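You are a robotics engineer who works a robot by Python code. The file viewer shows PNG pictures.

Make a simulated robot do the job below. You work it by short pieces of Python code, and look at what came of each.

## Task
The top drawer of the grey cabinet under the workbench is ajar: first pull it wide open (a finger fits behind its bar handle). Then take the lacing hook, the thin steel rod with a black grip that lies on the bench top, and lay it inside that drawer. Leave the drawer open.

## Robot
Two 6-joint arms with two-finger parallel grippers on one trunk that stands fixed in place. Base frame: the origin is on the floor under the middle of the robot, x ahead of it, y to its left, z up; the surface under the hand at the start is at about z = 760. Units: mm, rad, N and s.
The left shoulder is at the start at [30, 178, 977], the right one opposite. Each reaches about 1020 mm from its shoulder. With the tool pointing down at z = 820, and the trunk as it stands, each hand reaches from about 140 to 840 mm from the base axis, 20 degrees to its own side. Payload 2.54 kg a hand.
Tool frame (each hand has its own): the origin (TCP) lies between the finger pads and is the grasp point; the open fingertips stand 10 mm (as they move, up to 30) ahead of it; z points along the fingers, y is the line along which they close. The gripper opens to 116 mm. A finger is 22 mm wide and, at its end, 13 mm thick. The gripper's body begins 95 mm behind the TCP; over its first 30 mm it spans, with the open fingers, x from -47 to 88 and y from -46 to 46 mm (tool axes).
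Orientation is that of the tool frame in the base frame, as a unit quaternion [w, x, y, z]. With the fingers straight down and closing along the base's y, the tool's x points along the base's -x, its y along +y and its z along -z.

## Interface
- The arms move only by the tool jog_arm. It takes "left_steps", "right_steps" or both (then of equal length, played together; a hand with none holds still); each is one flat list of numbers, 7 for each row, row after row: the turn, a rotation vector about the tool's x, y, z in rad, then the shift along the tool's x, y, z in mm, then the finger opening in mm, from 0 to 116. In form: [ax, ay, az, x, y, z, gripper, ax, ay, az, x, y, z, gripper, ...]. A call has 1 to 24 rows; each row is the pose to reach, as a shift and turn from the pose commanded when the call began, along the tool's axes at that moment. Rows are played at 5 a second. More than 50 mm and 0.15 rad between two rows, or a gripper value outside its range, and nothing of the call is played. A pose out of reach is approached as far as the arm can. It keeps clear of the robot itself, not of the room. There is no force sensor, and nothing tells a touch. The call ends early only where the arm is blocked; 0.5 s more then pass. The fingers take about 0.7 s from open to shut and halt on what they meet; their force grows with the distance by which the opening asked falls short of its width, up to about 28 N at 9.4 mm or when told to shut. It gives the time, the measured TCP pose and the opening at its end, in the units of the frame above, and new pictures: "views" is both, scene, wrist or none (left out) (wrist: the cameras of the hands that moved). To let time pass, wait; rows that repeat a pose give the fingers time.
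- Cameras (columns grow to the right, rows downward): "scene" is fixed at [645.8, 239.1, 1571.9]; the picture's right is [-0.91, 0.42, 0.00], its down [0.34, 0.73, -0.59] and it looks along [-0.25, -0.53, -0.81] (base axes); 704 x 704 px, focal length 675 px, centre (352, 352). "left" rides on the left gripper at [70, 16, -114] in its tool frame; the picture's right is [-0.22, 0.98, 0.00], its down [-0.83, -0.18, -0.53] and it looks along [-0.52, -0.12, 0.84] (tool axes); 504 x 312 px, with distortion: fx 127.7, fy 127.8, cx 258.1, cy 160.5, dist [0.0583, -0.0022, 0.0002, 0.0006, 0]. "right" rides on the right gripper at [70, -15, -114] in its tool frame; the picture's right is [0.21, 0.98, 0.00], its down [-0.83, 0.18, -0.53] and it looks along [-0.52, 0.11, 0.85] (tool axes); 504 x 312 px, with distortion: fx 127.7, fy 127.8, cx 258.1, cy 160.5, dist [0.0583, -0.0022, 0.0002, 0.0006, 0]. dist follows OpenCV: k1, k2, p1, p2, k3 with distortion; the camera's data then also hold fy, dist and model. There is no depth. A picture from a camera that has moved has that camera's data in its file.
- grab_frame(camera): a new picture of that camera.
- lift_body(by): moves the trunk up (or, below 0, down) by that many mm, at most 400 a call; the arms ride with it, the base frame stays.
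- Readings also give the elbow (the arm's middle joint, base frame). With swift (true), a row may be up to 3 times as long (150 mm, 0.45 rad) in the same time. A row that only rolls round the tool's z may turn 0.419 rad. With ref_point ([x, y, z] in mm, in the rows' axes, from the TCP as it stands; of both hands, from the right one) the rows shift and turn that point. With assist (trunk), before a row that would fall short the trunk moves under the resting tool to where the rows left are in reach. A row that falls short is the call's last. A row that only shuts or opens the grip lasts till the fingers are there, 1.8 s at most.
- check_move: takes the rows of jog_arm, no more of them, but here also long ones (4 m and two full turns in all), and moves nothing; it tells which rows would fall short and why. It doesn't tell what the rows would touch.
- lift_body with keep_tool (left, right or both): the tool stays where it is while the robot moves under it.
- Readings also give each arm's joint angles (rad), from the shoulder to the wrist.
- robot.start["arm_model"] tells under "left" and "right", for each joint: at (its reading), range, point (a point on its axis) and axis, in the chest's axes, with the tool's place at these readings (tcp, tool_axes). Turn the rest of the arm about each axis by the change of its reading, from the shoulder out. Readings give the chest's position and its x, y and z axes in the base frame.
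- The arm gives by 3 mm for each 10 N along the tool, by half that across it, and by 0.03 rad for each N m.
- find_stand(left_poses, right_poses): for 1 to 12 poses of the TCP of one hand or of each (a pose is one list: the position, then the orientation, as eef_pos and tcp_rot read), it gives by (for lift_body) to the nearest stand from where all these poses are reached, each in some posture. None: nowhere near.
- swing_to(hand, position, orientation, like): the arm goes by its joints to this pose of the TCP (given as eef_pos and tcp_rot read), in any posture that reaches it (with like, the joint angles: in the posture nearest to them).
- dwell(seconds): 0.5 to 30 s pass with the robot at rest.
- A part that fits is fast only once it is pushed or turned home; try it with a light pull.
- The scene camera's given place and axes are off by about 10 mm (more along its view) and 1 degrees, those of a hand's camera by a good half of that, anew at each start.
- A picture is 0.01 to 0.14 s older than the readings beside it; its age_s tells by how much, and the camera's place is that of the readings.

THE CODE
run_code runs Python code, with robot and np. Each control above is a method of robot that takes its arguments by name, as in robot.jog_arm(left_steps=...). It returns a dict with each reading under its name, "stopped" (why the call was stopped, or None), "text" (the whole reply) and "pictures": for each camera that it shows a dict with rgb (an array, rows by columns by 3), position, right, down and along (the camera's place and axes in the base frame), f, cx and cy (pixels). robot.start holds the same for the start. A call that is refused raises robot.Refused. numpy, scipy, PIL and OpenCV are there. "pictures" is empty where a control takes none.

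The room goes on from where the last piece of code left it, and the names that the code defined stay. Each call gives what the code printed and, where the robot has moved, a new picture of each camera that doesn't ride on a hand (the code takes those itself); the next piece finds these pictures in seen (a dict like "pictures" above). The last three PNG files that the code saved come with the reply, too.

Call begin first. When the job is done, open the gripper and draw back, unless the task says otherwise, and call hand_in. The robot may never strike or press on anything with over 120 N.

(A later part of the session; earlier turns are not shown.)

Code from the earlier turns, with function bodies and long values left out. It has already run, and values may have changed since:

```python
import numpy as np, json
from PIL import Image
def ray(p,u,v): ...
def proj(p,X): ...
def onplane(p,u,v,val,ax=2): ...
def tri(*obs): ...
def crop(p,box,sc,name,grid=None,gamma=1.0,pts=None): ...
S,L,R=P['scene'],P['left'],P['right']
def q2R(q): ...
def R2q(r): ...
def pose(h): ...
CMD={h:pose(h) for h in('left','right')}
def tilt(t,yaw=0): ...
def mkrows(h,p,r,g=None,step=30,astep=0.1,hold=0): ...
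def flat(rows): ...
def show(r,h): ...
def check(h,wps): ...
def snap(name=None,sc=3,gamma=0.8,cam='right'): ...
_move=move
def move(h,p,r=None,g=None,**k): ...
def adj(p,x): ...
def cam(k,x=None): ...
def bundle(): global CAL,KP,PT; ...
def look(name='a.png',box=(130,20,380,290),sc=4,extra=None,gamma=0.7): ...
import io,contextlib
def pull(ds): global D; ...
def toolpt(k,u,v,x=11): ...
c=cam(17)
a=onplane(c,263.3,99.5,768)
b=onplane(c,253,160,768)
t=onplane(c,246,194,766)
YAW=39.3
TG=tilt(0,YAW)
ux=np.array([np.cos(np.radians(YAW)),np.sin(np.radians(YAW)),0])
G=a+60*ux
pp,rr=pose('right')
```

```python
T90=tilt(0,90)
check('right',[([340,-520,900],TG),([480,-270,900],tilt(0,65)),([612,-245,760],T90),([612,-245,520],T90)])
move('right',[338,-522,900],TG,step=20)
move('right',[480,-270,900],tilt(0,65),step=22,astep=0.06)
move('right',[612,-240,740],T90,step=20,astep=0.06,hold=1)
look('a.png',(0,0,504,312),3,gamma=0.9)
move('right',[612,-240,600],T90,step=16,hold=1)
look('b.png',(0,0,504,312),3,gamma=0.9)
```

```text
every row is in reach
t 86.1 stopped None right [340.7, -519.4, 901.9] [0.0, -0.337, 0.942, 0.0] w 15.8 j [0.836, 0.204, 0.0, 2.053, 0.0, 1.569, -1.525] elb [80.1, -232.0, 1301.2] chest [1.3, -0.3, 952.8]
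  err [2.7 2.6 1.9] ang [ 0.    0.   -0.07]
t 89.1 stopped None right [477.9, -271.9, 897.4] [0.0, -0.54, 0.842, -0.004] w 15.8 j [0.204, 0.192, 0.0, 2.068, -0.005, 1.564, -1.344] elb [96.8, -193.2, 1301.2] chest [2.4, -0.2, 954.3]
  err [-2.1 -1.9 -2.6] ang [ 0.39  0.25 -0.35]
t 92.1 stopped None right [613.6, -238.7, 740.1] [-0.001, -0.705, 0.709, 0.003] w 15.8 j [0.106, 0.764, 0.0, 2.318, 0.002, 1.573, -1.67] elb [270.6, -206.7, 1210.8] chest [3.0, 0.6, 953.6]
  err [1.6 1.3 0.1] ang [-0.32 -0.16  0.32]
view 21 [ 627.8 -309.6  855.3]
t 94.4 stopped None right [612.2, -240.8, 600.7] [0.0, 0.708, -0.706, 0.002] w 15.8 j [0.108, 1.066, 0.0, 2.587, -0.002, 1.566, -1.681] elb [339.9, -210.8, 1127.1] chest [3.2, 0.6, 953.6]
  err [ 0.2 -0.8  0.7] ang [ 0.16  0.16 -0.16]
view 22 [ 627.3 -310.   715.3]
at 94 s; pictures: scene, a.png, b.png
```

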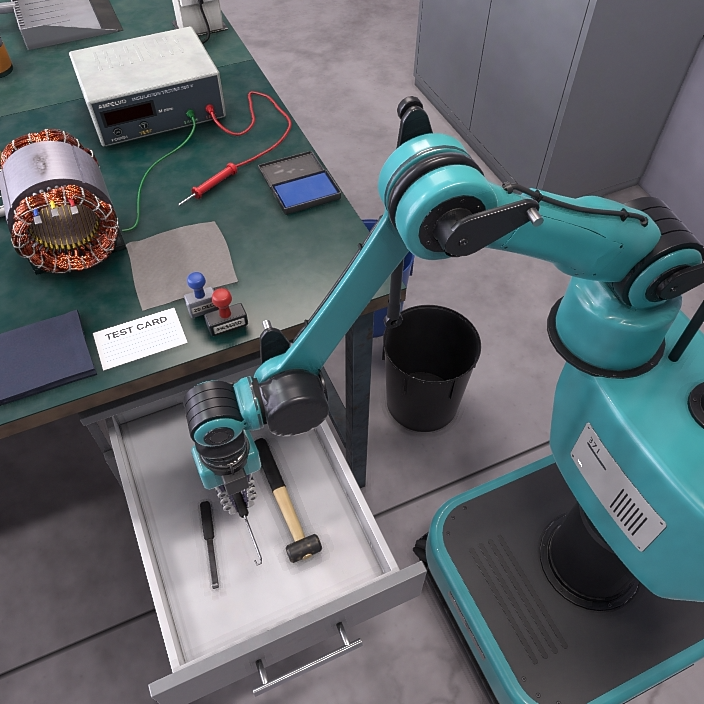

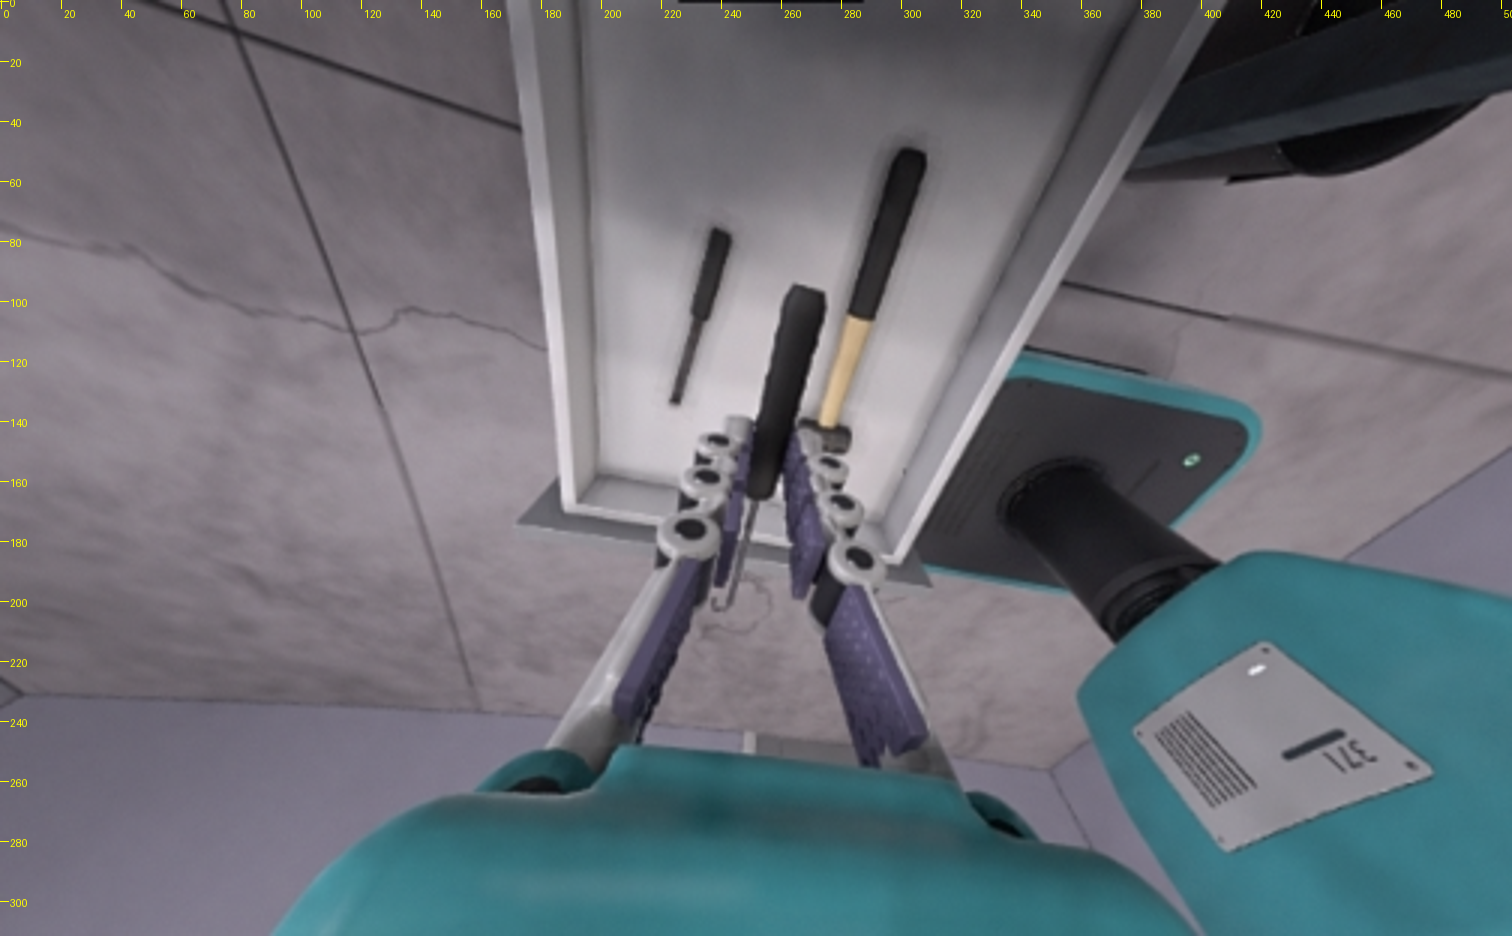

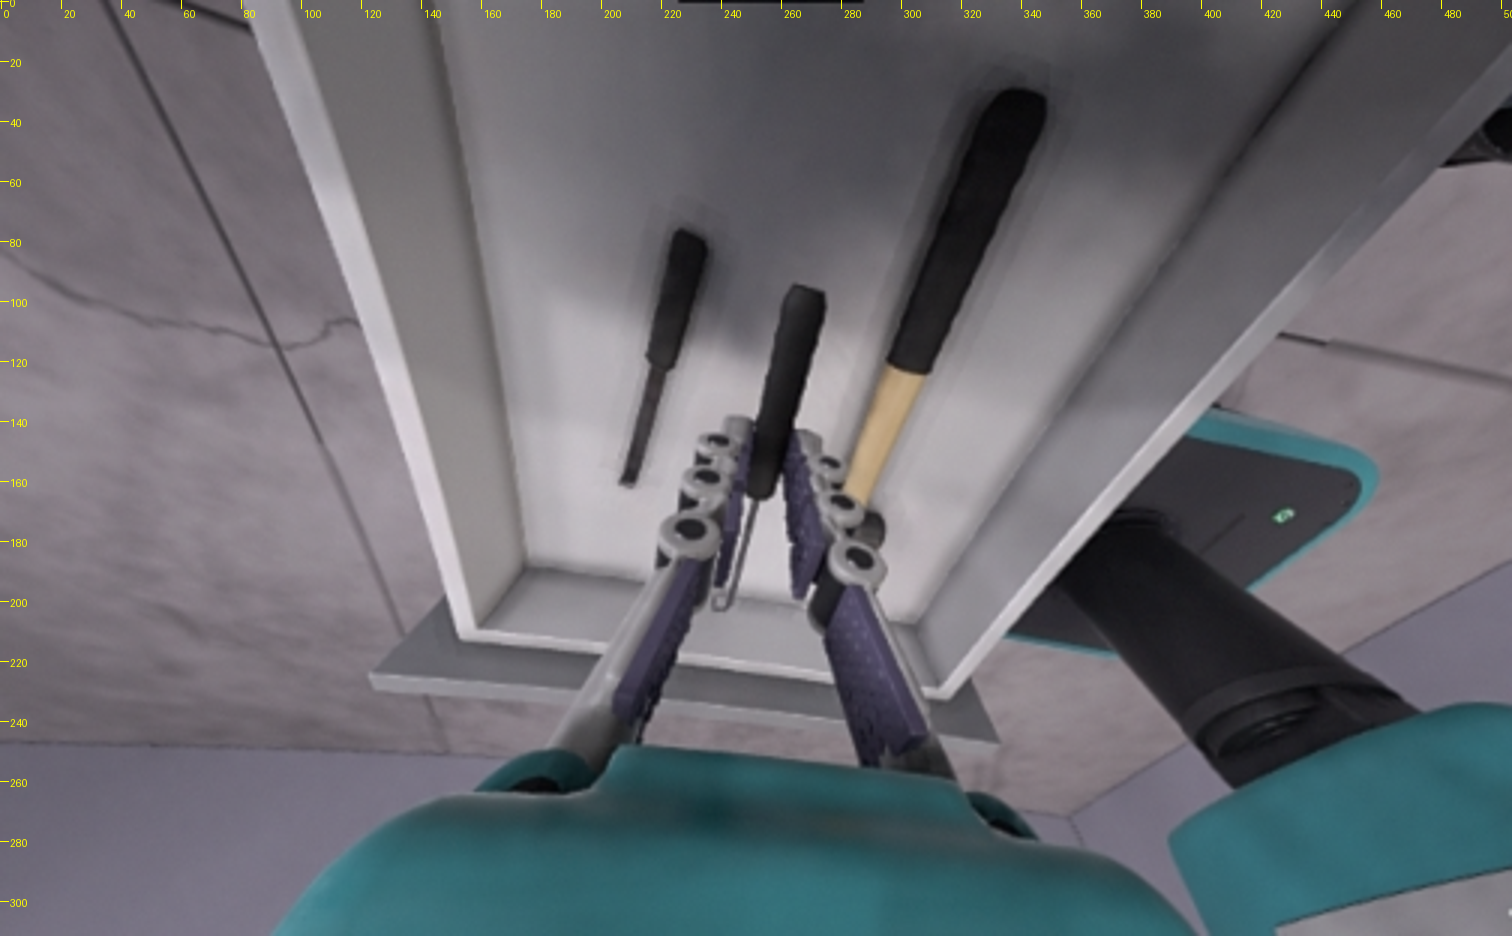

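```python
c21,c22,c15,c14=cam(21),cam(22),cam(15),cam(14)
print('near corner',tri((c15,318,44),(c21,290,174),(c22,305,207)))
print('far front corner',tri((c21,198.7,157.5),(c22,175,188),(c15,272,171.5)))
print('sgrip end',tri((c21,240,76),(c22,229.5,76.5),(c15,193,127.5),(c14,156,104.5)))
print('sgrip front',tri((c21,233,105.5),(c22,219.5,121),(c14,177.5,117)))
print('stip',tri((c21,224.5,134),(c22,208.5,161.5),(c14,202,131.5),(c15,245.5,146.5)))
print('hammer head edge',onplane(c15,255,105,510),onplane(c15,260,76,510))
move('right',[614,-245,542],T90,step=10,hold=1)
look('a.png',(130,20,380,290),4,gamma=0.9)
```

```text
near corner (array([441.7, -58.5, 494.9]), [2.6, 6.5, 3.9])
far front corner (array([767.1, -52.1, 488.9]), [0.1, 0.7, 0.7])
sgrip end (array([ 665.3, -305.2,  495.4]), [0.4, 1.7, 1.1, 3.1])
sgrip front (array([ 675.7, -238.6,  494.2]), [0.9, 1.5, 0.6])
stip (array([ 689.1, -156.9,  499.5]), [1.0, 3.5, 1.7, 2.4])
hammer head edge [ 569.86098459 -156.81419581  510.        ] [ 513.27109788 -158.81353586  510.        ]
t 96.0 stopped None right [612.4, -243.4, 543.2] [0.0, 0.708, -0.706, 0.002] w 15.8 j [0.115, 1.21, 0.0, 2.655, -0.002, 1.566, -1.688] elb [359.5, -215.3, 1082.7] chest [3.2, 0.6, 953.6]
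  err [-1.6  1.6  1.2] ang [ 0.16  0.16 -0.16]
view 23 [ 627.8 -315.3  657.1]
at 96 s; pictures: scene, a.png
```

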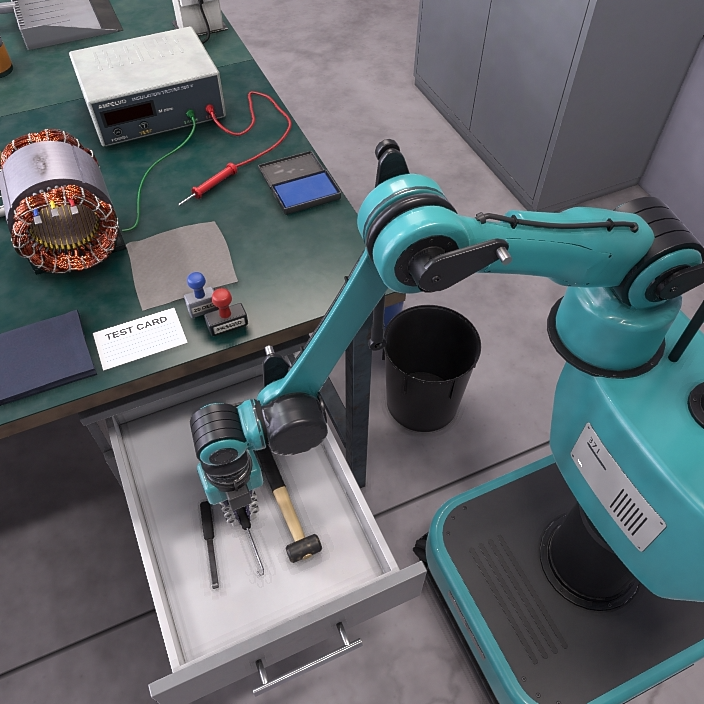

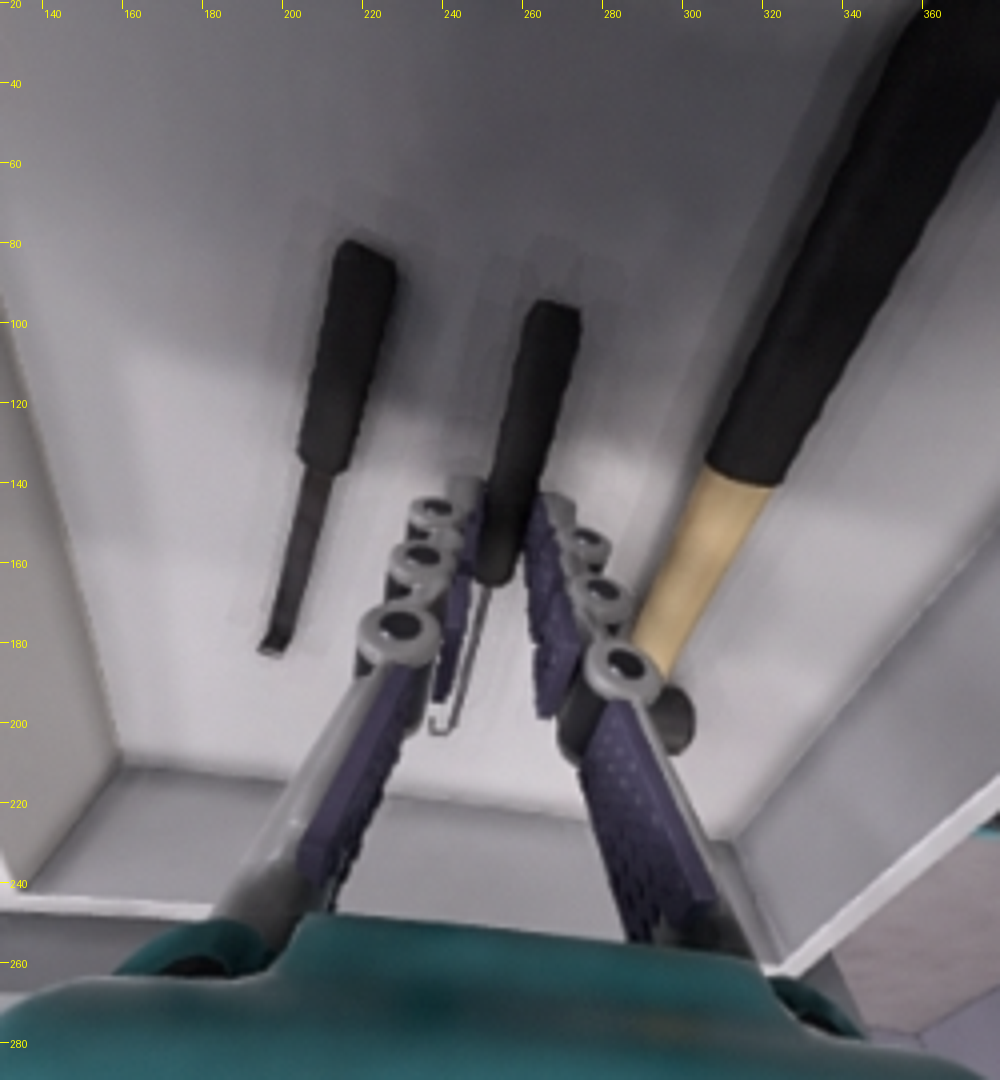

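```python
c23=cam(23)
print('far front corner',tri((c21,198.7,157.5),(c22,175,188),(c23,159.5,210),(c15,272,171.5)))
move('right',[613,-244,528],T90,step=5,hold=1)
pc=pose('right')[0].copy(); CMD['right']=(pc,T90)
for z in np.arange(pc[2]-2,513,-2):
    with contextlib.redirect_stdout(io.StringIO()):
        r=_move('right',[pc[0],pc[1],z],T90,step=2,hold=1)
    pm,rm=pose('right'); print(round(z,1),pm,round(pm[2]-z,1),r['right_width'],r['right_joint angles'][1],r['right_joint angles'][3])
    if pm[2]-z>2.6: break
look('a.png',(170,40,350,230),5,gamma=0.9)
```

```text
far front corner (array([768.2, -51.4, 487.3]), [0.7, 1.0, 1.3, 0.7])
t 97.2 stopped None right [613.7, -247.0, 525.0] [0.002, 0.708, -0.706, -0.003] w 15.8 j [0.119, 1.255, 0.0, 2.663, 0.002, 1.574, -1.691] elb [363.8, -216.2, 1062.3] chest [3.1, 0.6, 953.6]
  err [ 0.7 -3.  -3. ] ang [-0.41 -0.08 -0.16]
523.0 [ 613.7 -246.6  523.7] 0.7 15.8 1.264 2.665
521.0 [ 613.3 -245.8  523.7] 2.7 15.8 1.265 2.667
view 24 [ 628.8 -316.1  637.1]
at 98 s; pictures: scene, a.png
```

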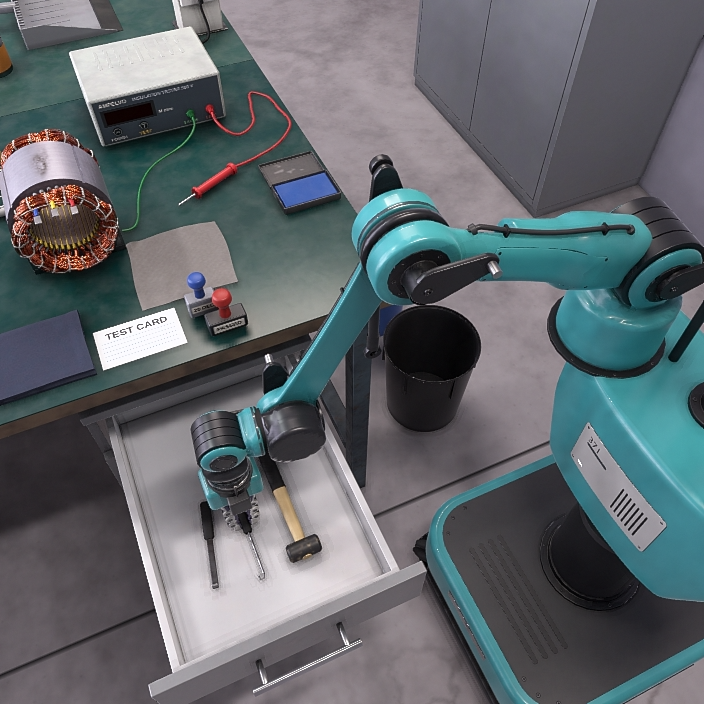

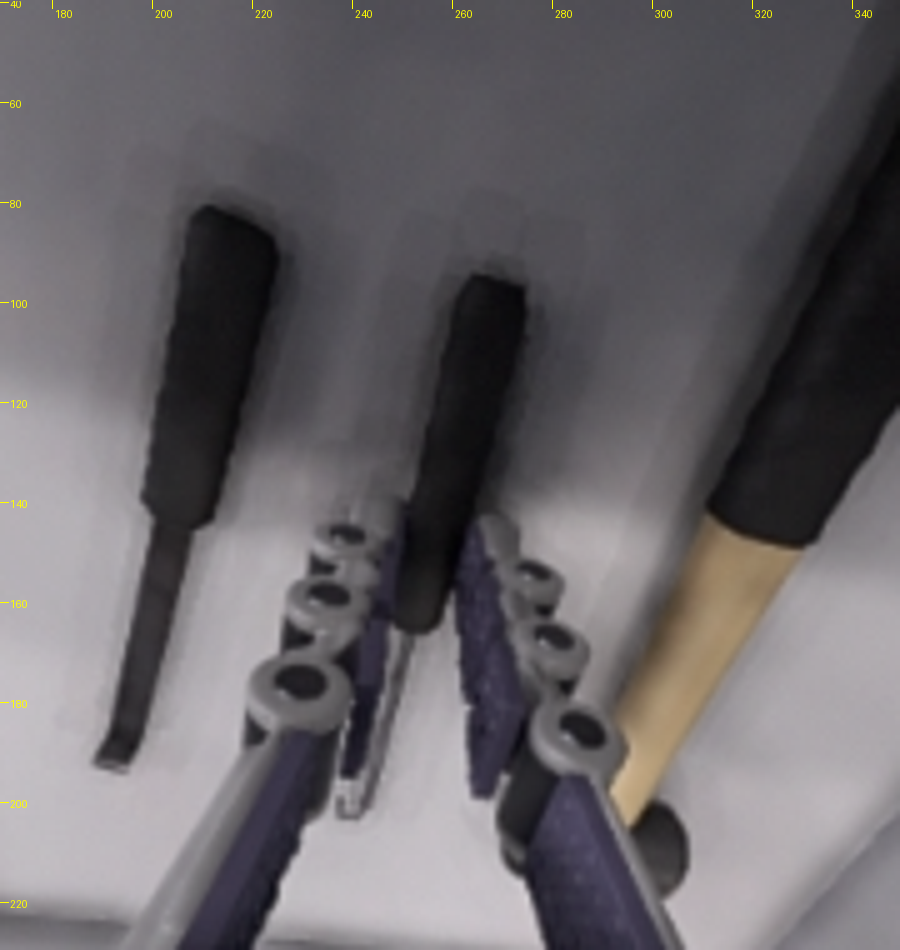

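```python
for z in (519,517,515,513):
    with contextlib.redirect_stdout(io.StringIO()):
        r=_move('right',[pc[0],pc[1],z],T90,step=2,hold=1)
    pm,rm=pose('right'); print(round(z,1),pm,round(pm[2]-z,1),r['right_width'],r['right_joint angles'][1],r['right_joint angles'][3],r['right_tcp_rot'])
    if pm[2]-z>3.4: break
look('a.png',(170,40,350,230),5,gamma=0.9)
```

```text
519 [ 613.2 -245.7  523.6] 4.6 15.8 1.265 2.669 [0.0, 0.708, -0.706, -0.002]
view 25 [ 628.6 -315.8  637.8]
at 99 s; pictures: scene, a.png
```

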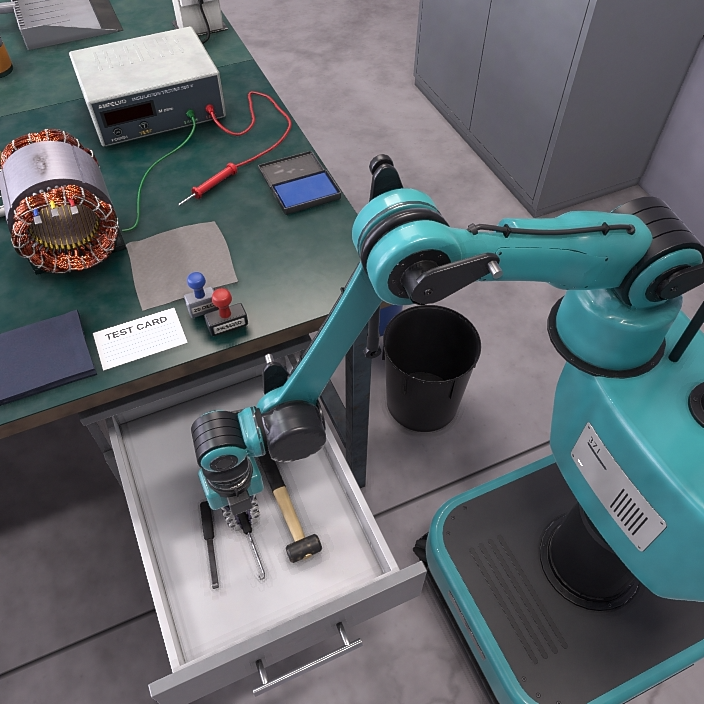

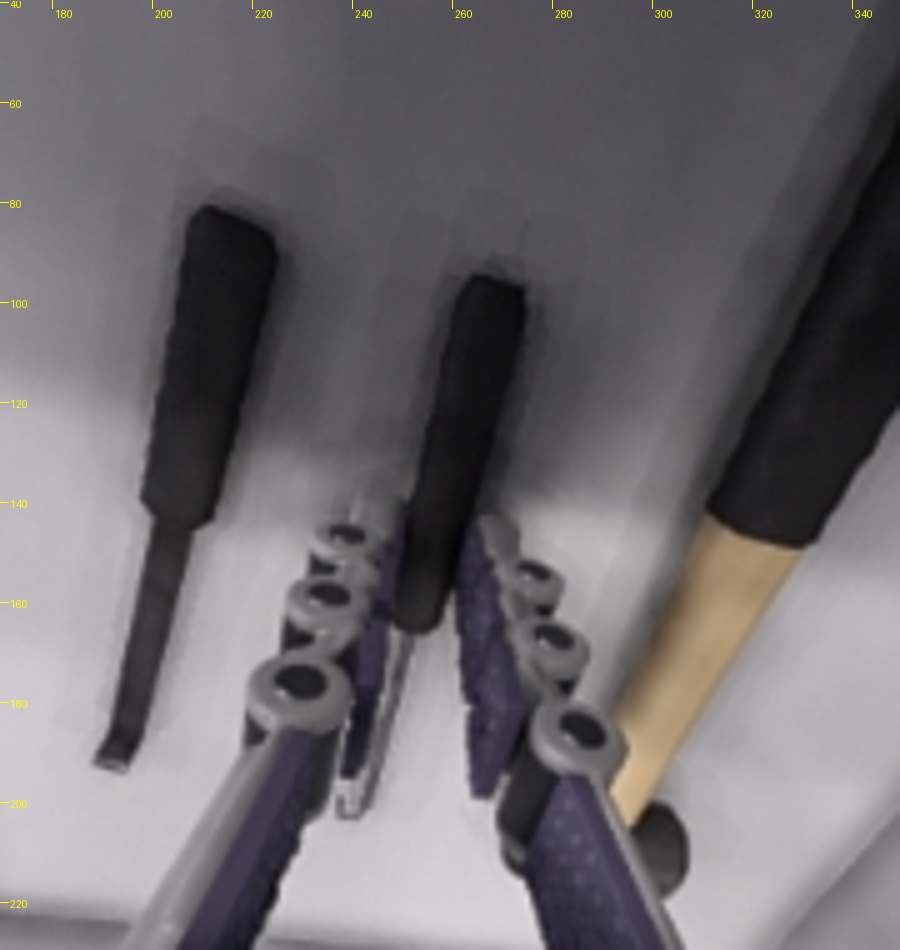

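```python
_move('right',[pc[0],pc[1],524],T90,step=3,hold=1)
_move('right',[pc[0],pc[1],524],T90,g=22,hold=2)
_move('right',[pc[0],pc[1],524.5],T90,g=32,hold=2)
_move('right',[pc[0],pc[1],560],T90,step=9,hold=1)
look('a.png',(130,20,380,290),4,gamma=0.9)
move('right',[605,-230,720],T90,step=25,hold=1)
look('b.png',(130,20,380,290),4,gamma=0.9)
```

```text
t 100.0 stopped None right [612.7, -245.5, 524.1] [0.002, 0.707, -0.707, -0.003] w 15.8 j [0.117, 1.26, 0.0, 2.667, 0.002, 1.574, -1.689] elb [363.5, -218.2, 1063.9] chest [3.1, 0.6, 953.6]
  err [-1.   1.5  0.1] ang [-0.41 -0.08 -0.  ]
t 101.1 stopped None right [612.4, -245.1, 524.6] [-0.002, -0.705, 0.709, 0.002] w 21.9 j [0.115, 1.258, 0.0, 2.667, 0.002, 1.576, -1.681] elb [363.4, -215.7, 1064.0] chest [3.1, 0.6, 953.6]
  err [-1.3  1.9  0.6] ang [-0.32  0.    0.32]
t 102.3 stopped None right [612.7, -245.8, 525.6] [-0.003, -0.705, 0.709, 0.003] w 32.0 j [0.117, 1.258, 0.0, 2.663, 0.0, 1.576, -1.682] elb [363.4, -215.7, 1064.0] chest [3.1, 0.6, 953.6]
  err [-1.   1.2  1.1] ang [-0.49  0.    0.32]
t 103.7 stopped None right [612.0, -245.7, 559.6] [-0.003, -0.705, 0.709, 0.003] w 32.0 j [0.117, 1.169, 0.0, 2.627, 0.0, 1.576, -1.682] elb [353.8, -218.2, 1093.7] chest [3.1, 0.6, 953.6]
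  err [-1.7  1.3 -0.4] ang [-0.49  0.    0.32]
view 26 [ 628.3 -316.   674.9]
t 105.5 stopped None right [605.0, -230.2, 723.9] [-0.001, 0.707, -0.707, -0.002] w 32.0 j [0.093, 0.778, 0.0, 2.372, 0.003, 1.569, -1.665] elb [277.5, -201.6, 1205.0] chest [2.7, 0.7, 953.6]
  err [ 0.  -0.2  3.9] ang [-0.08 -0.24 -0.  ]
view 27 [ 621.5 -301.4  838.3]
at 105 s; pictures: scene, a.png, b.png
```

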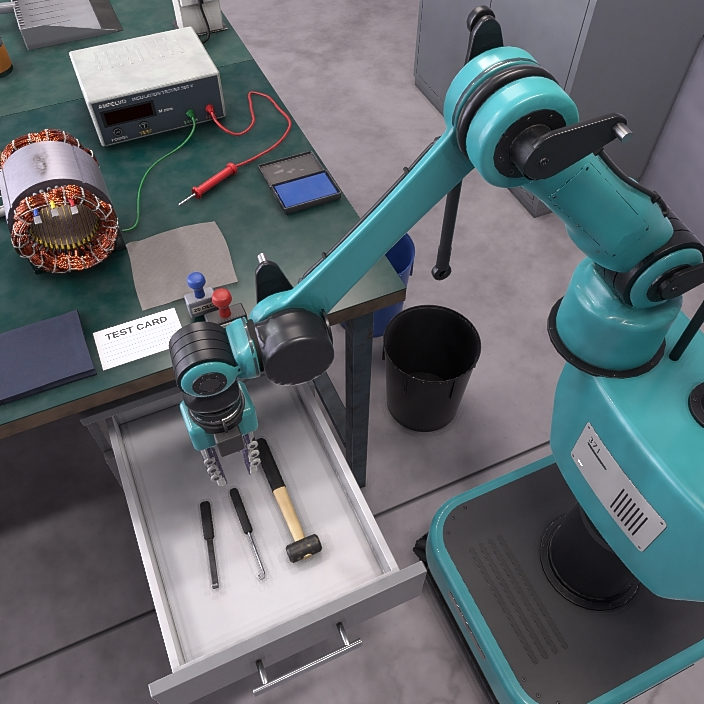

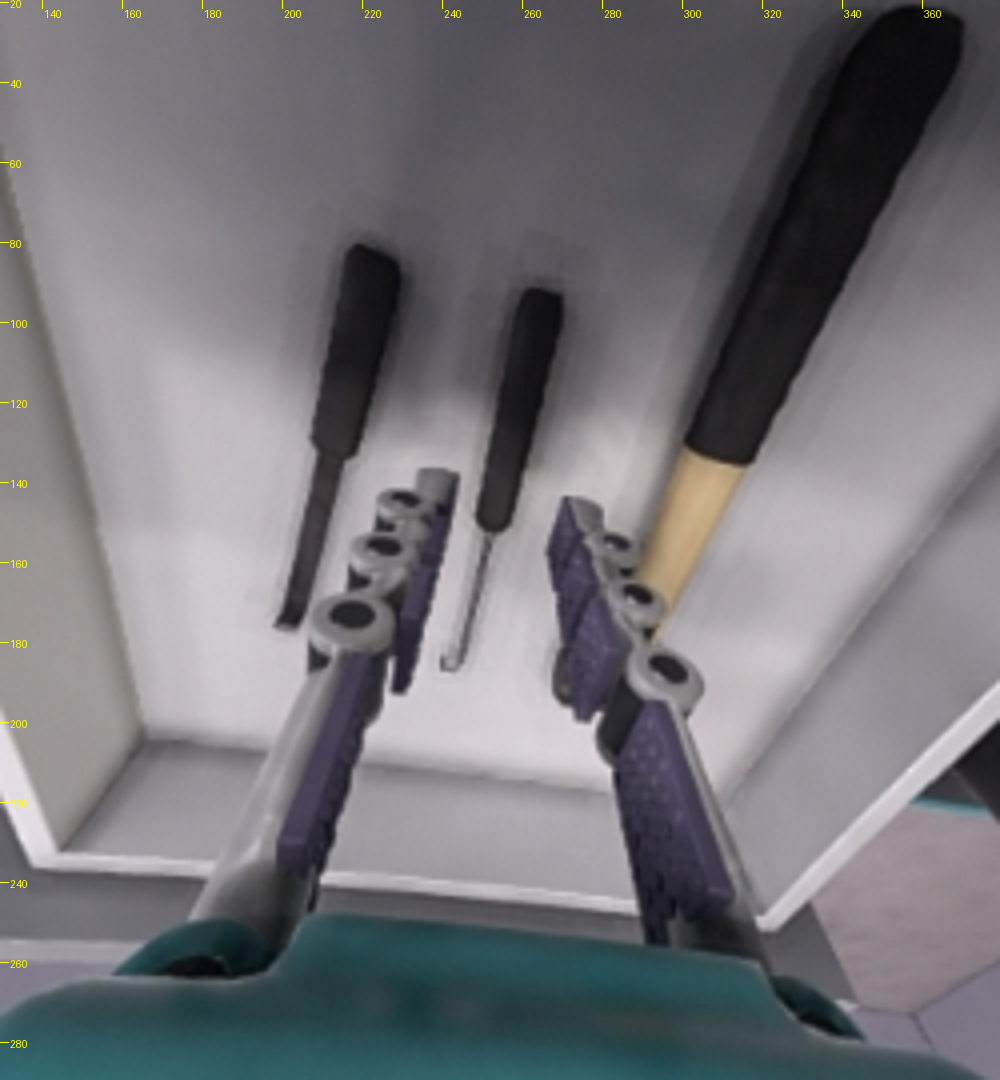

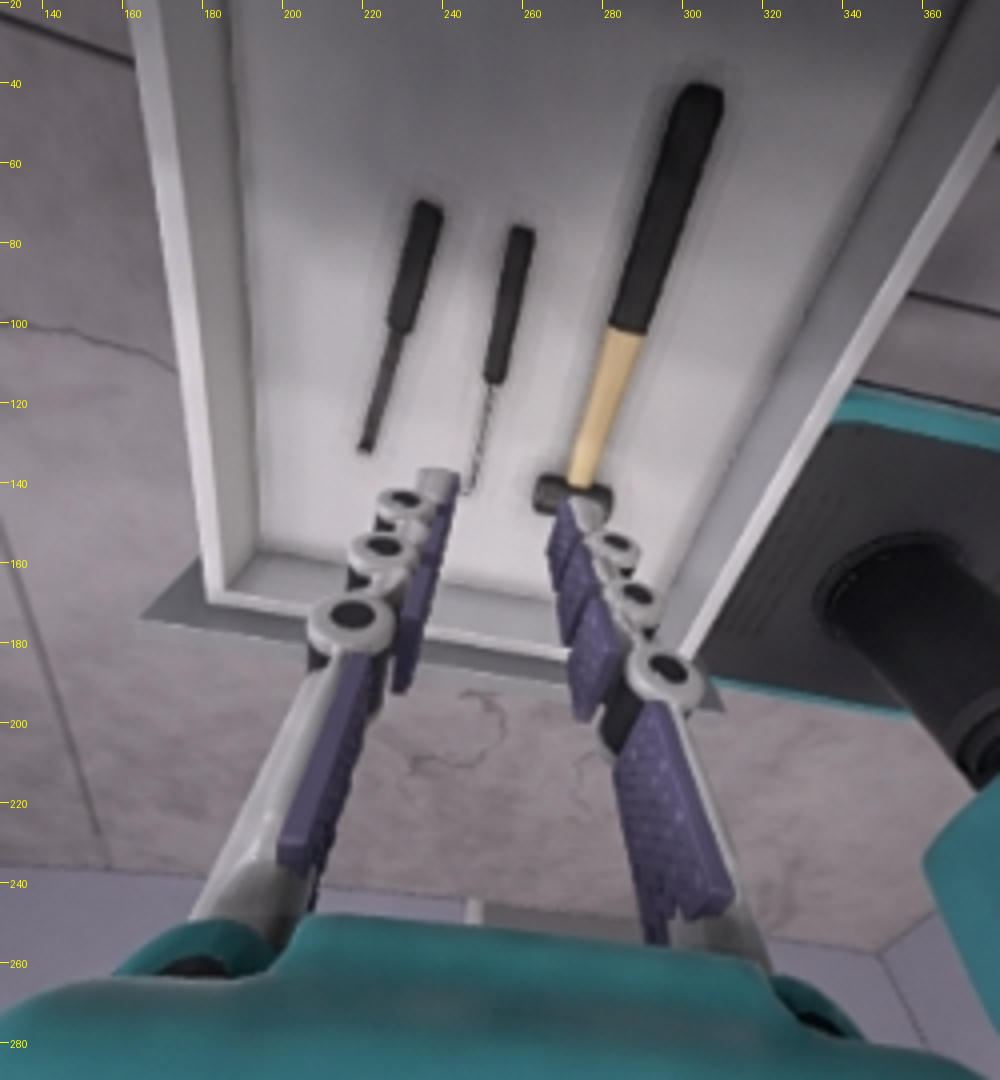

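```python
move('right',[500,-230,950],tilt(0,45),g=116,step=28)
move('right',[400,-400,1010],tilt(0,0),step=28,hold=1)
robot.dwell(seconds=2)
f=robot.grab_frame(camera='scene')['pictures']['scene']
Image.fromarray(np.hstack([S['rgb'][:, :460],f['rgb'][:, :460]])).resize((1380,1056),Image.LANCZOS).save('a.png')
```

```text
t 108.2 stopped None right [499.4, -232.1, 943.1] [0.003, -0.383, 0.924, -0.003] w 115.5 j [0.113, 0.173, 0.0, 1.923, 0.0, 1.56, -0.901] elb [89.0, -188.8, 1300.4] chest [1.7, -1.3, 953.6]
  err [-0.6 -2.1 -6.9] ang [ 0.45 -0.19 -0.03]
t 110.6 stopped None right [399.8, -396.6, 1012.9] [-0.001, 0.0, 1.0, 0.001] w 115.5 j [0.541, 0.017, 0.0, 1.717, 0.003, 1.573, -0.541] elb [32.1, -181.1, 1306.4] chest [1.5, -1.6, 953.6]
  err [-0.2  3.4  2.9] ang [-0.11  0.11  0.  ]
at 113 s; pictures: scene, a.png
```

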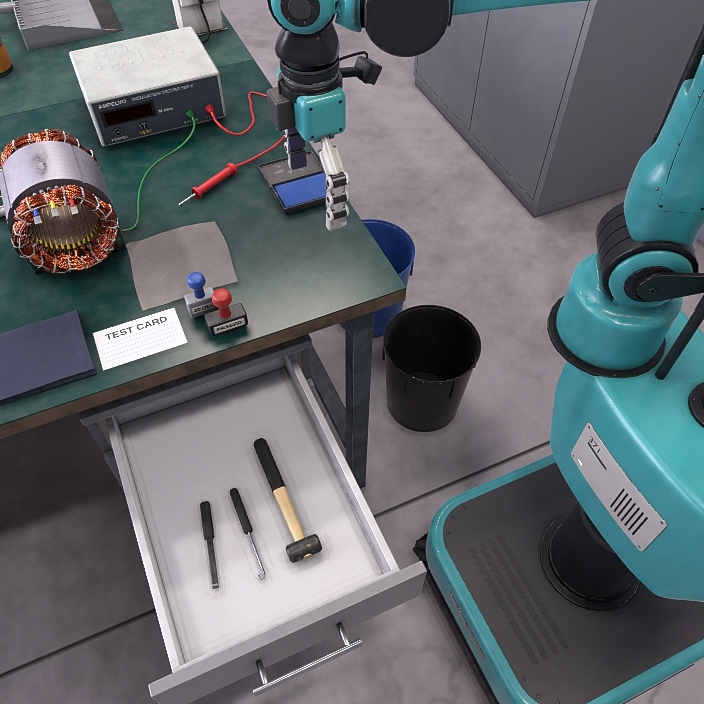

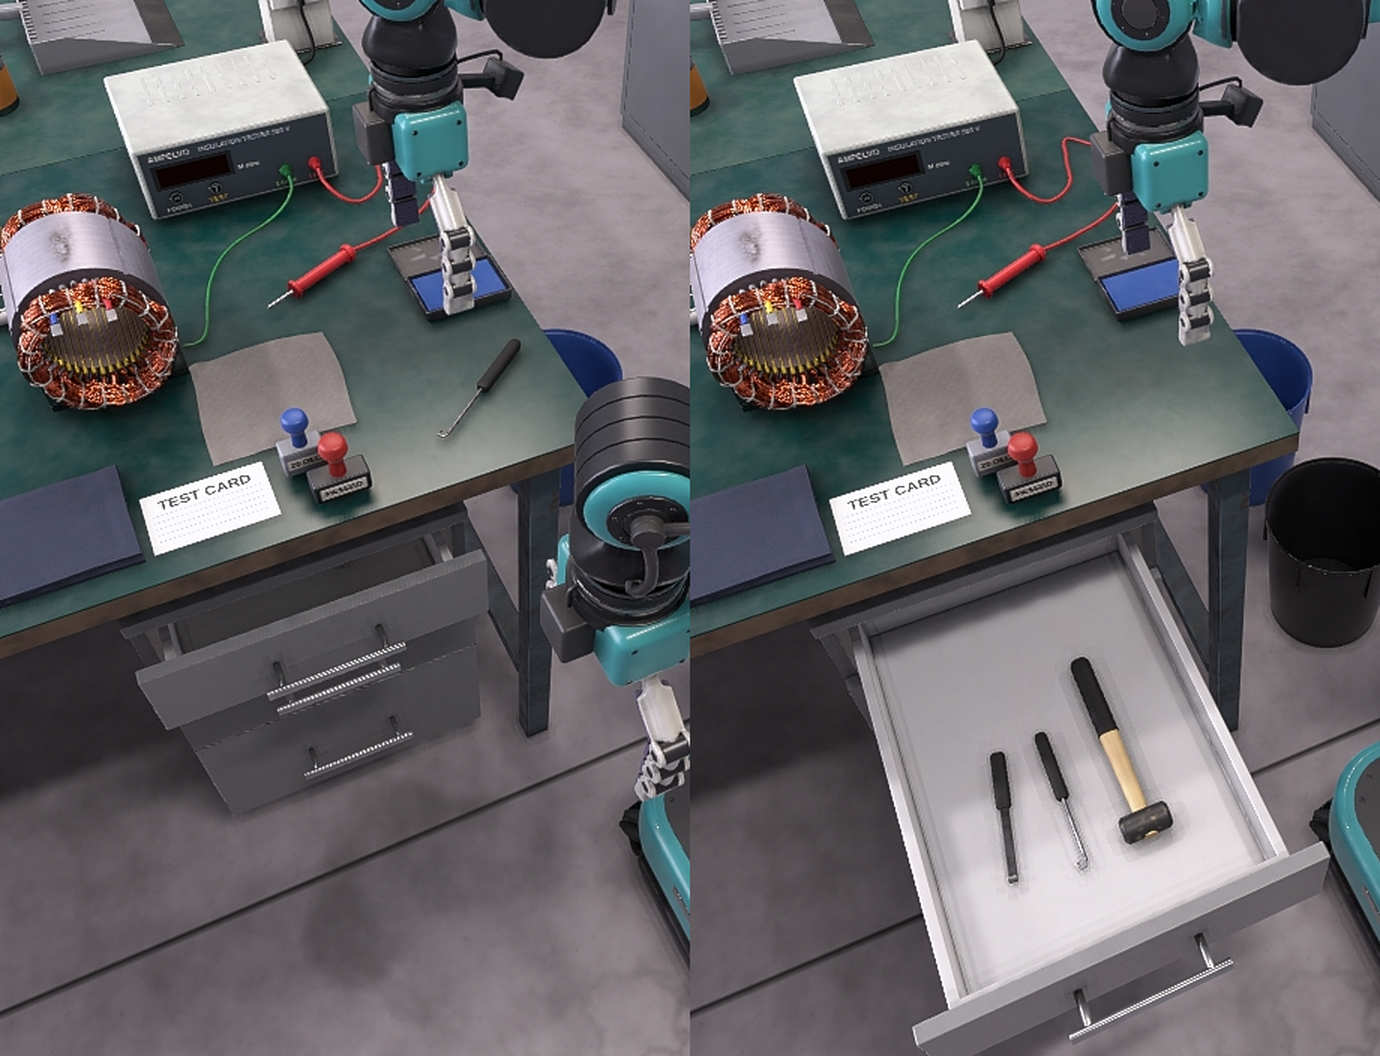

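Request:
hand_in()

```text
Handed in.
```

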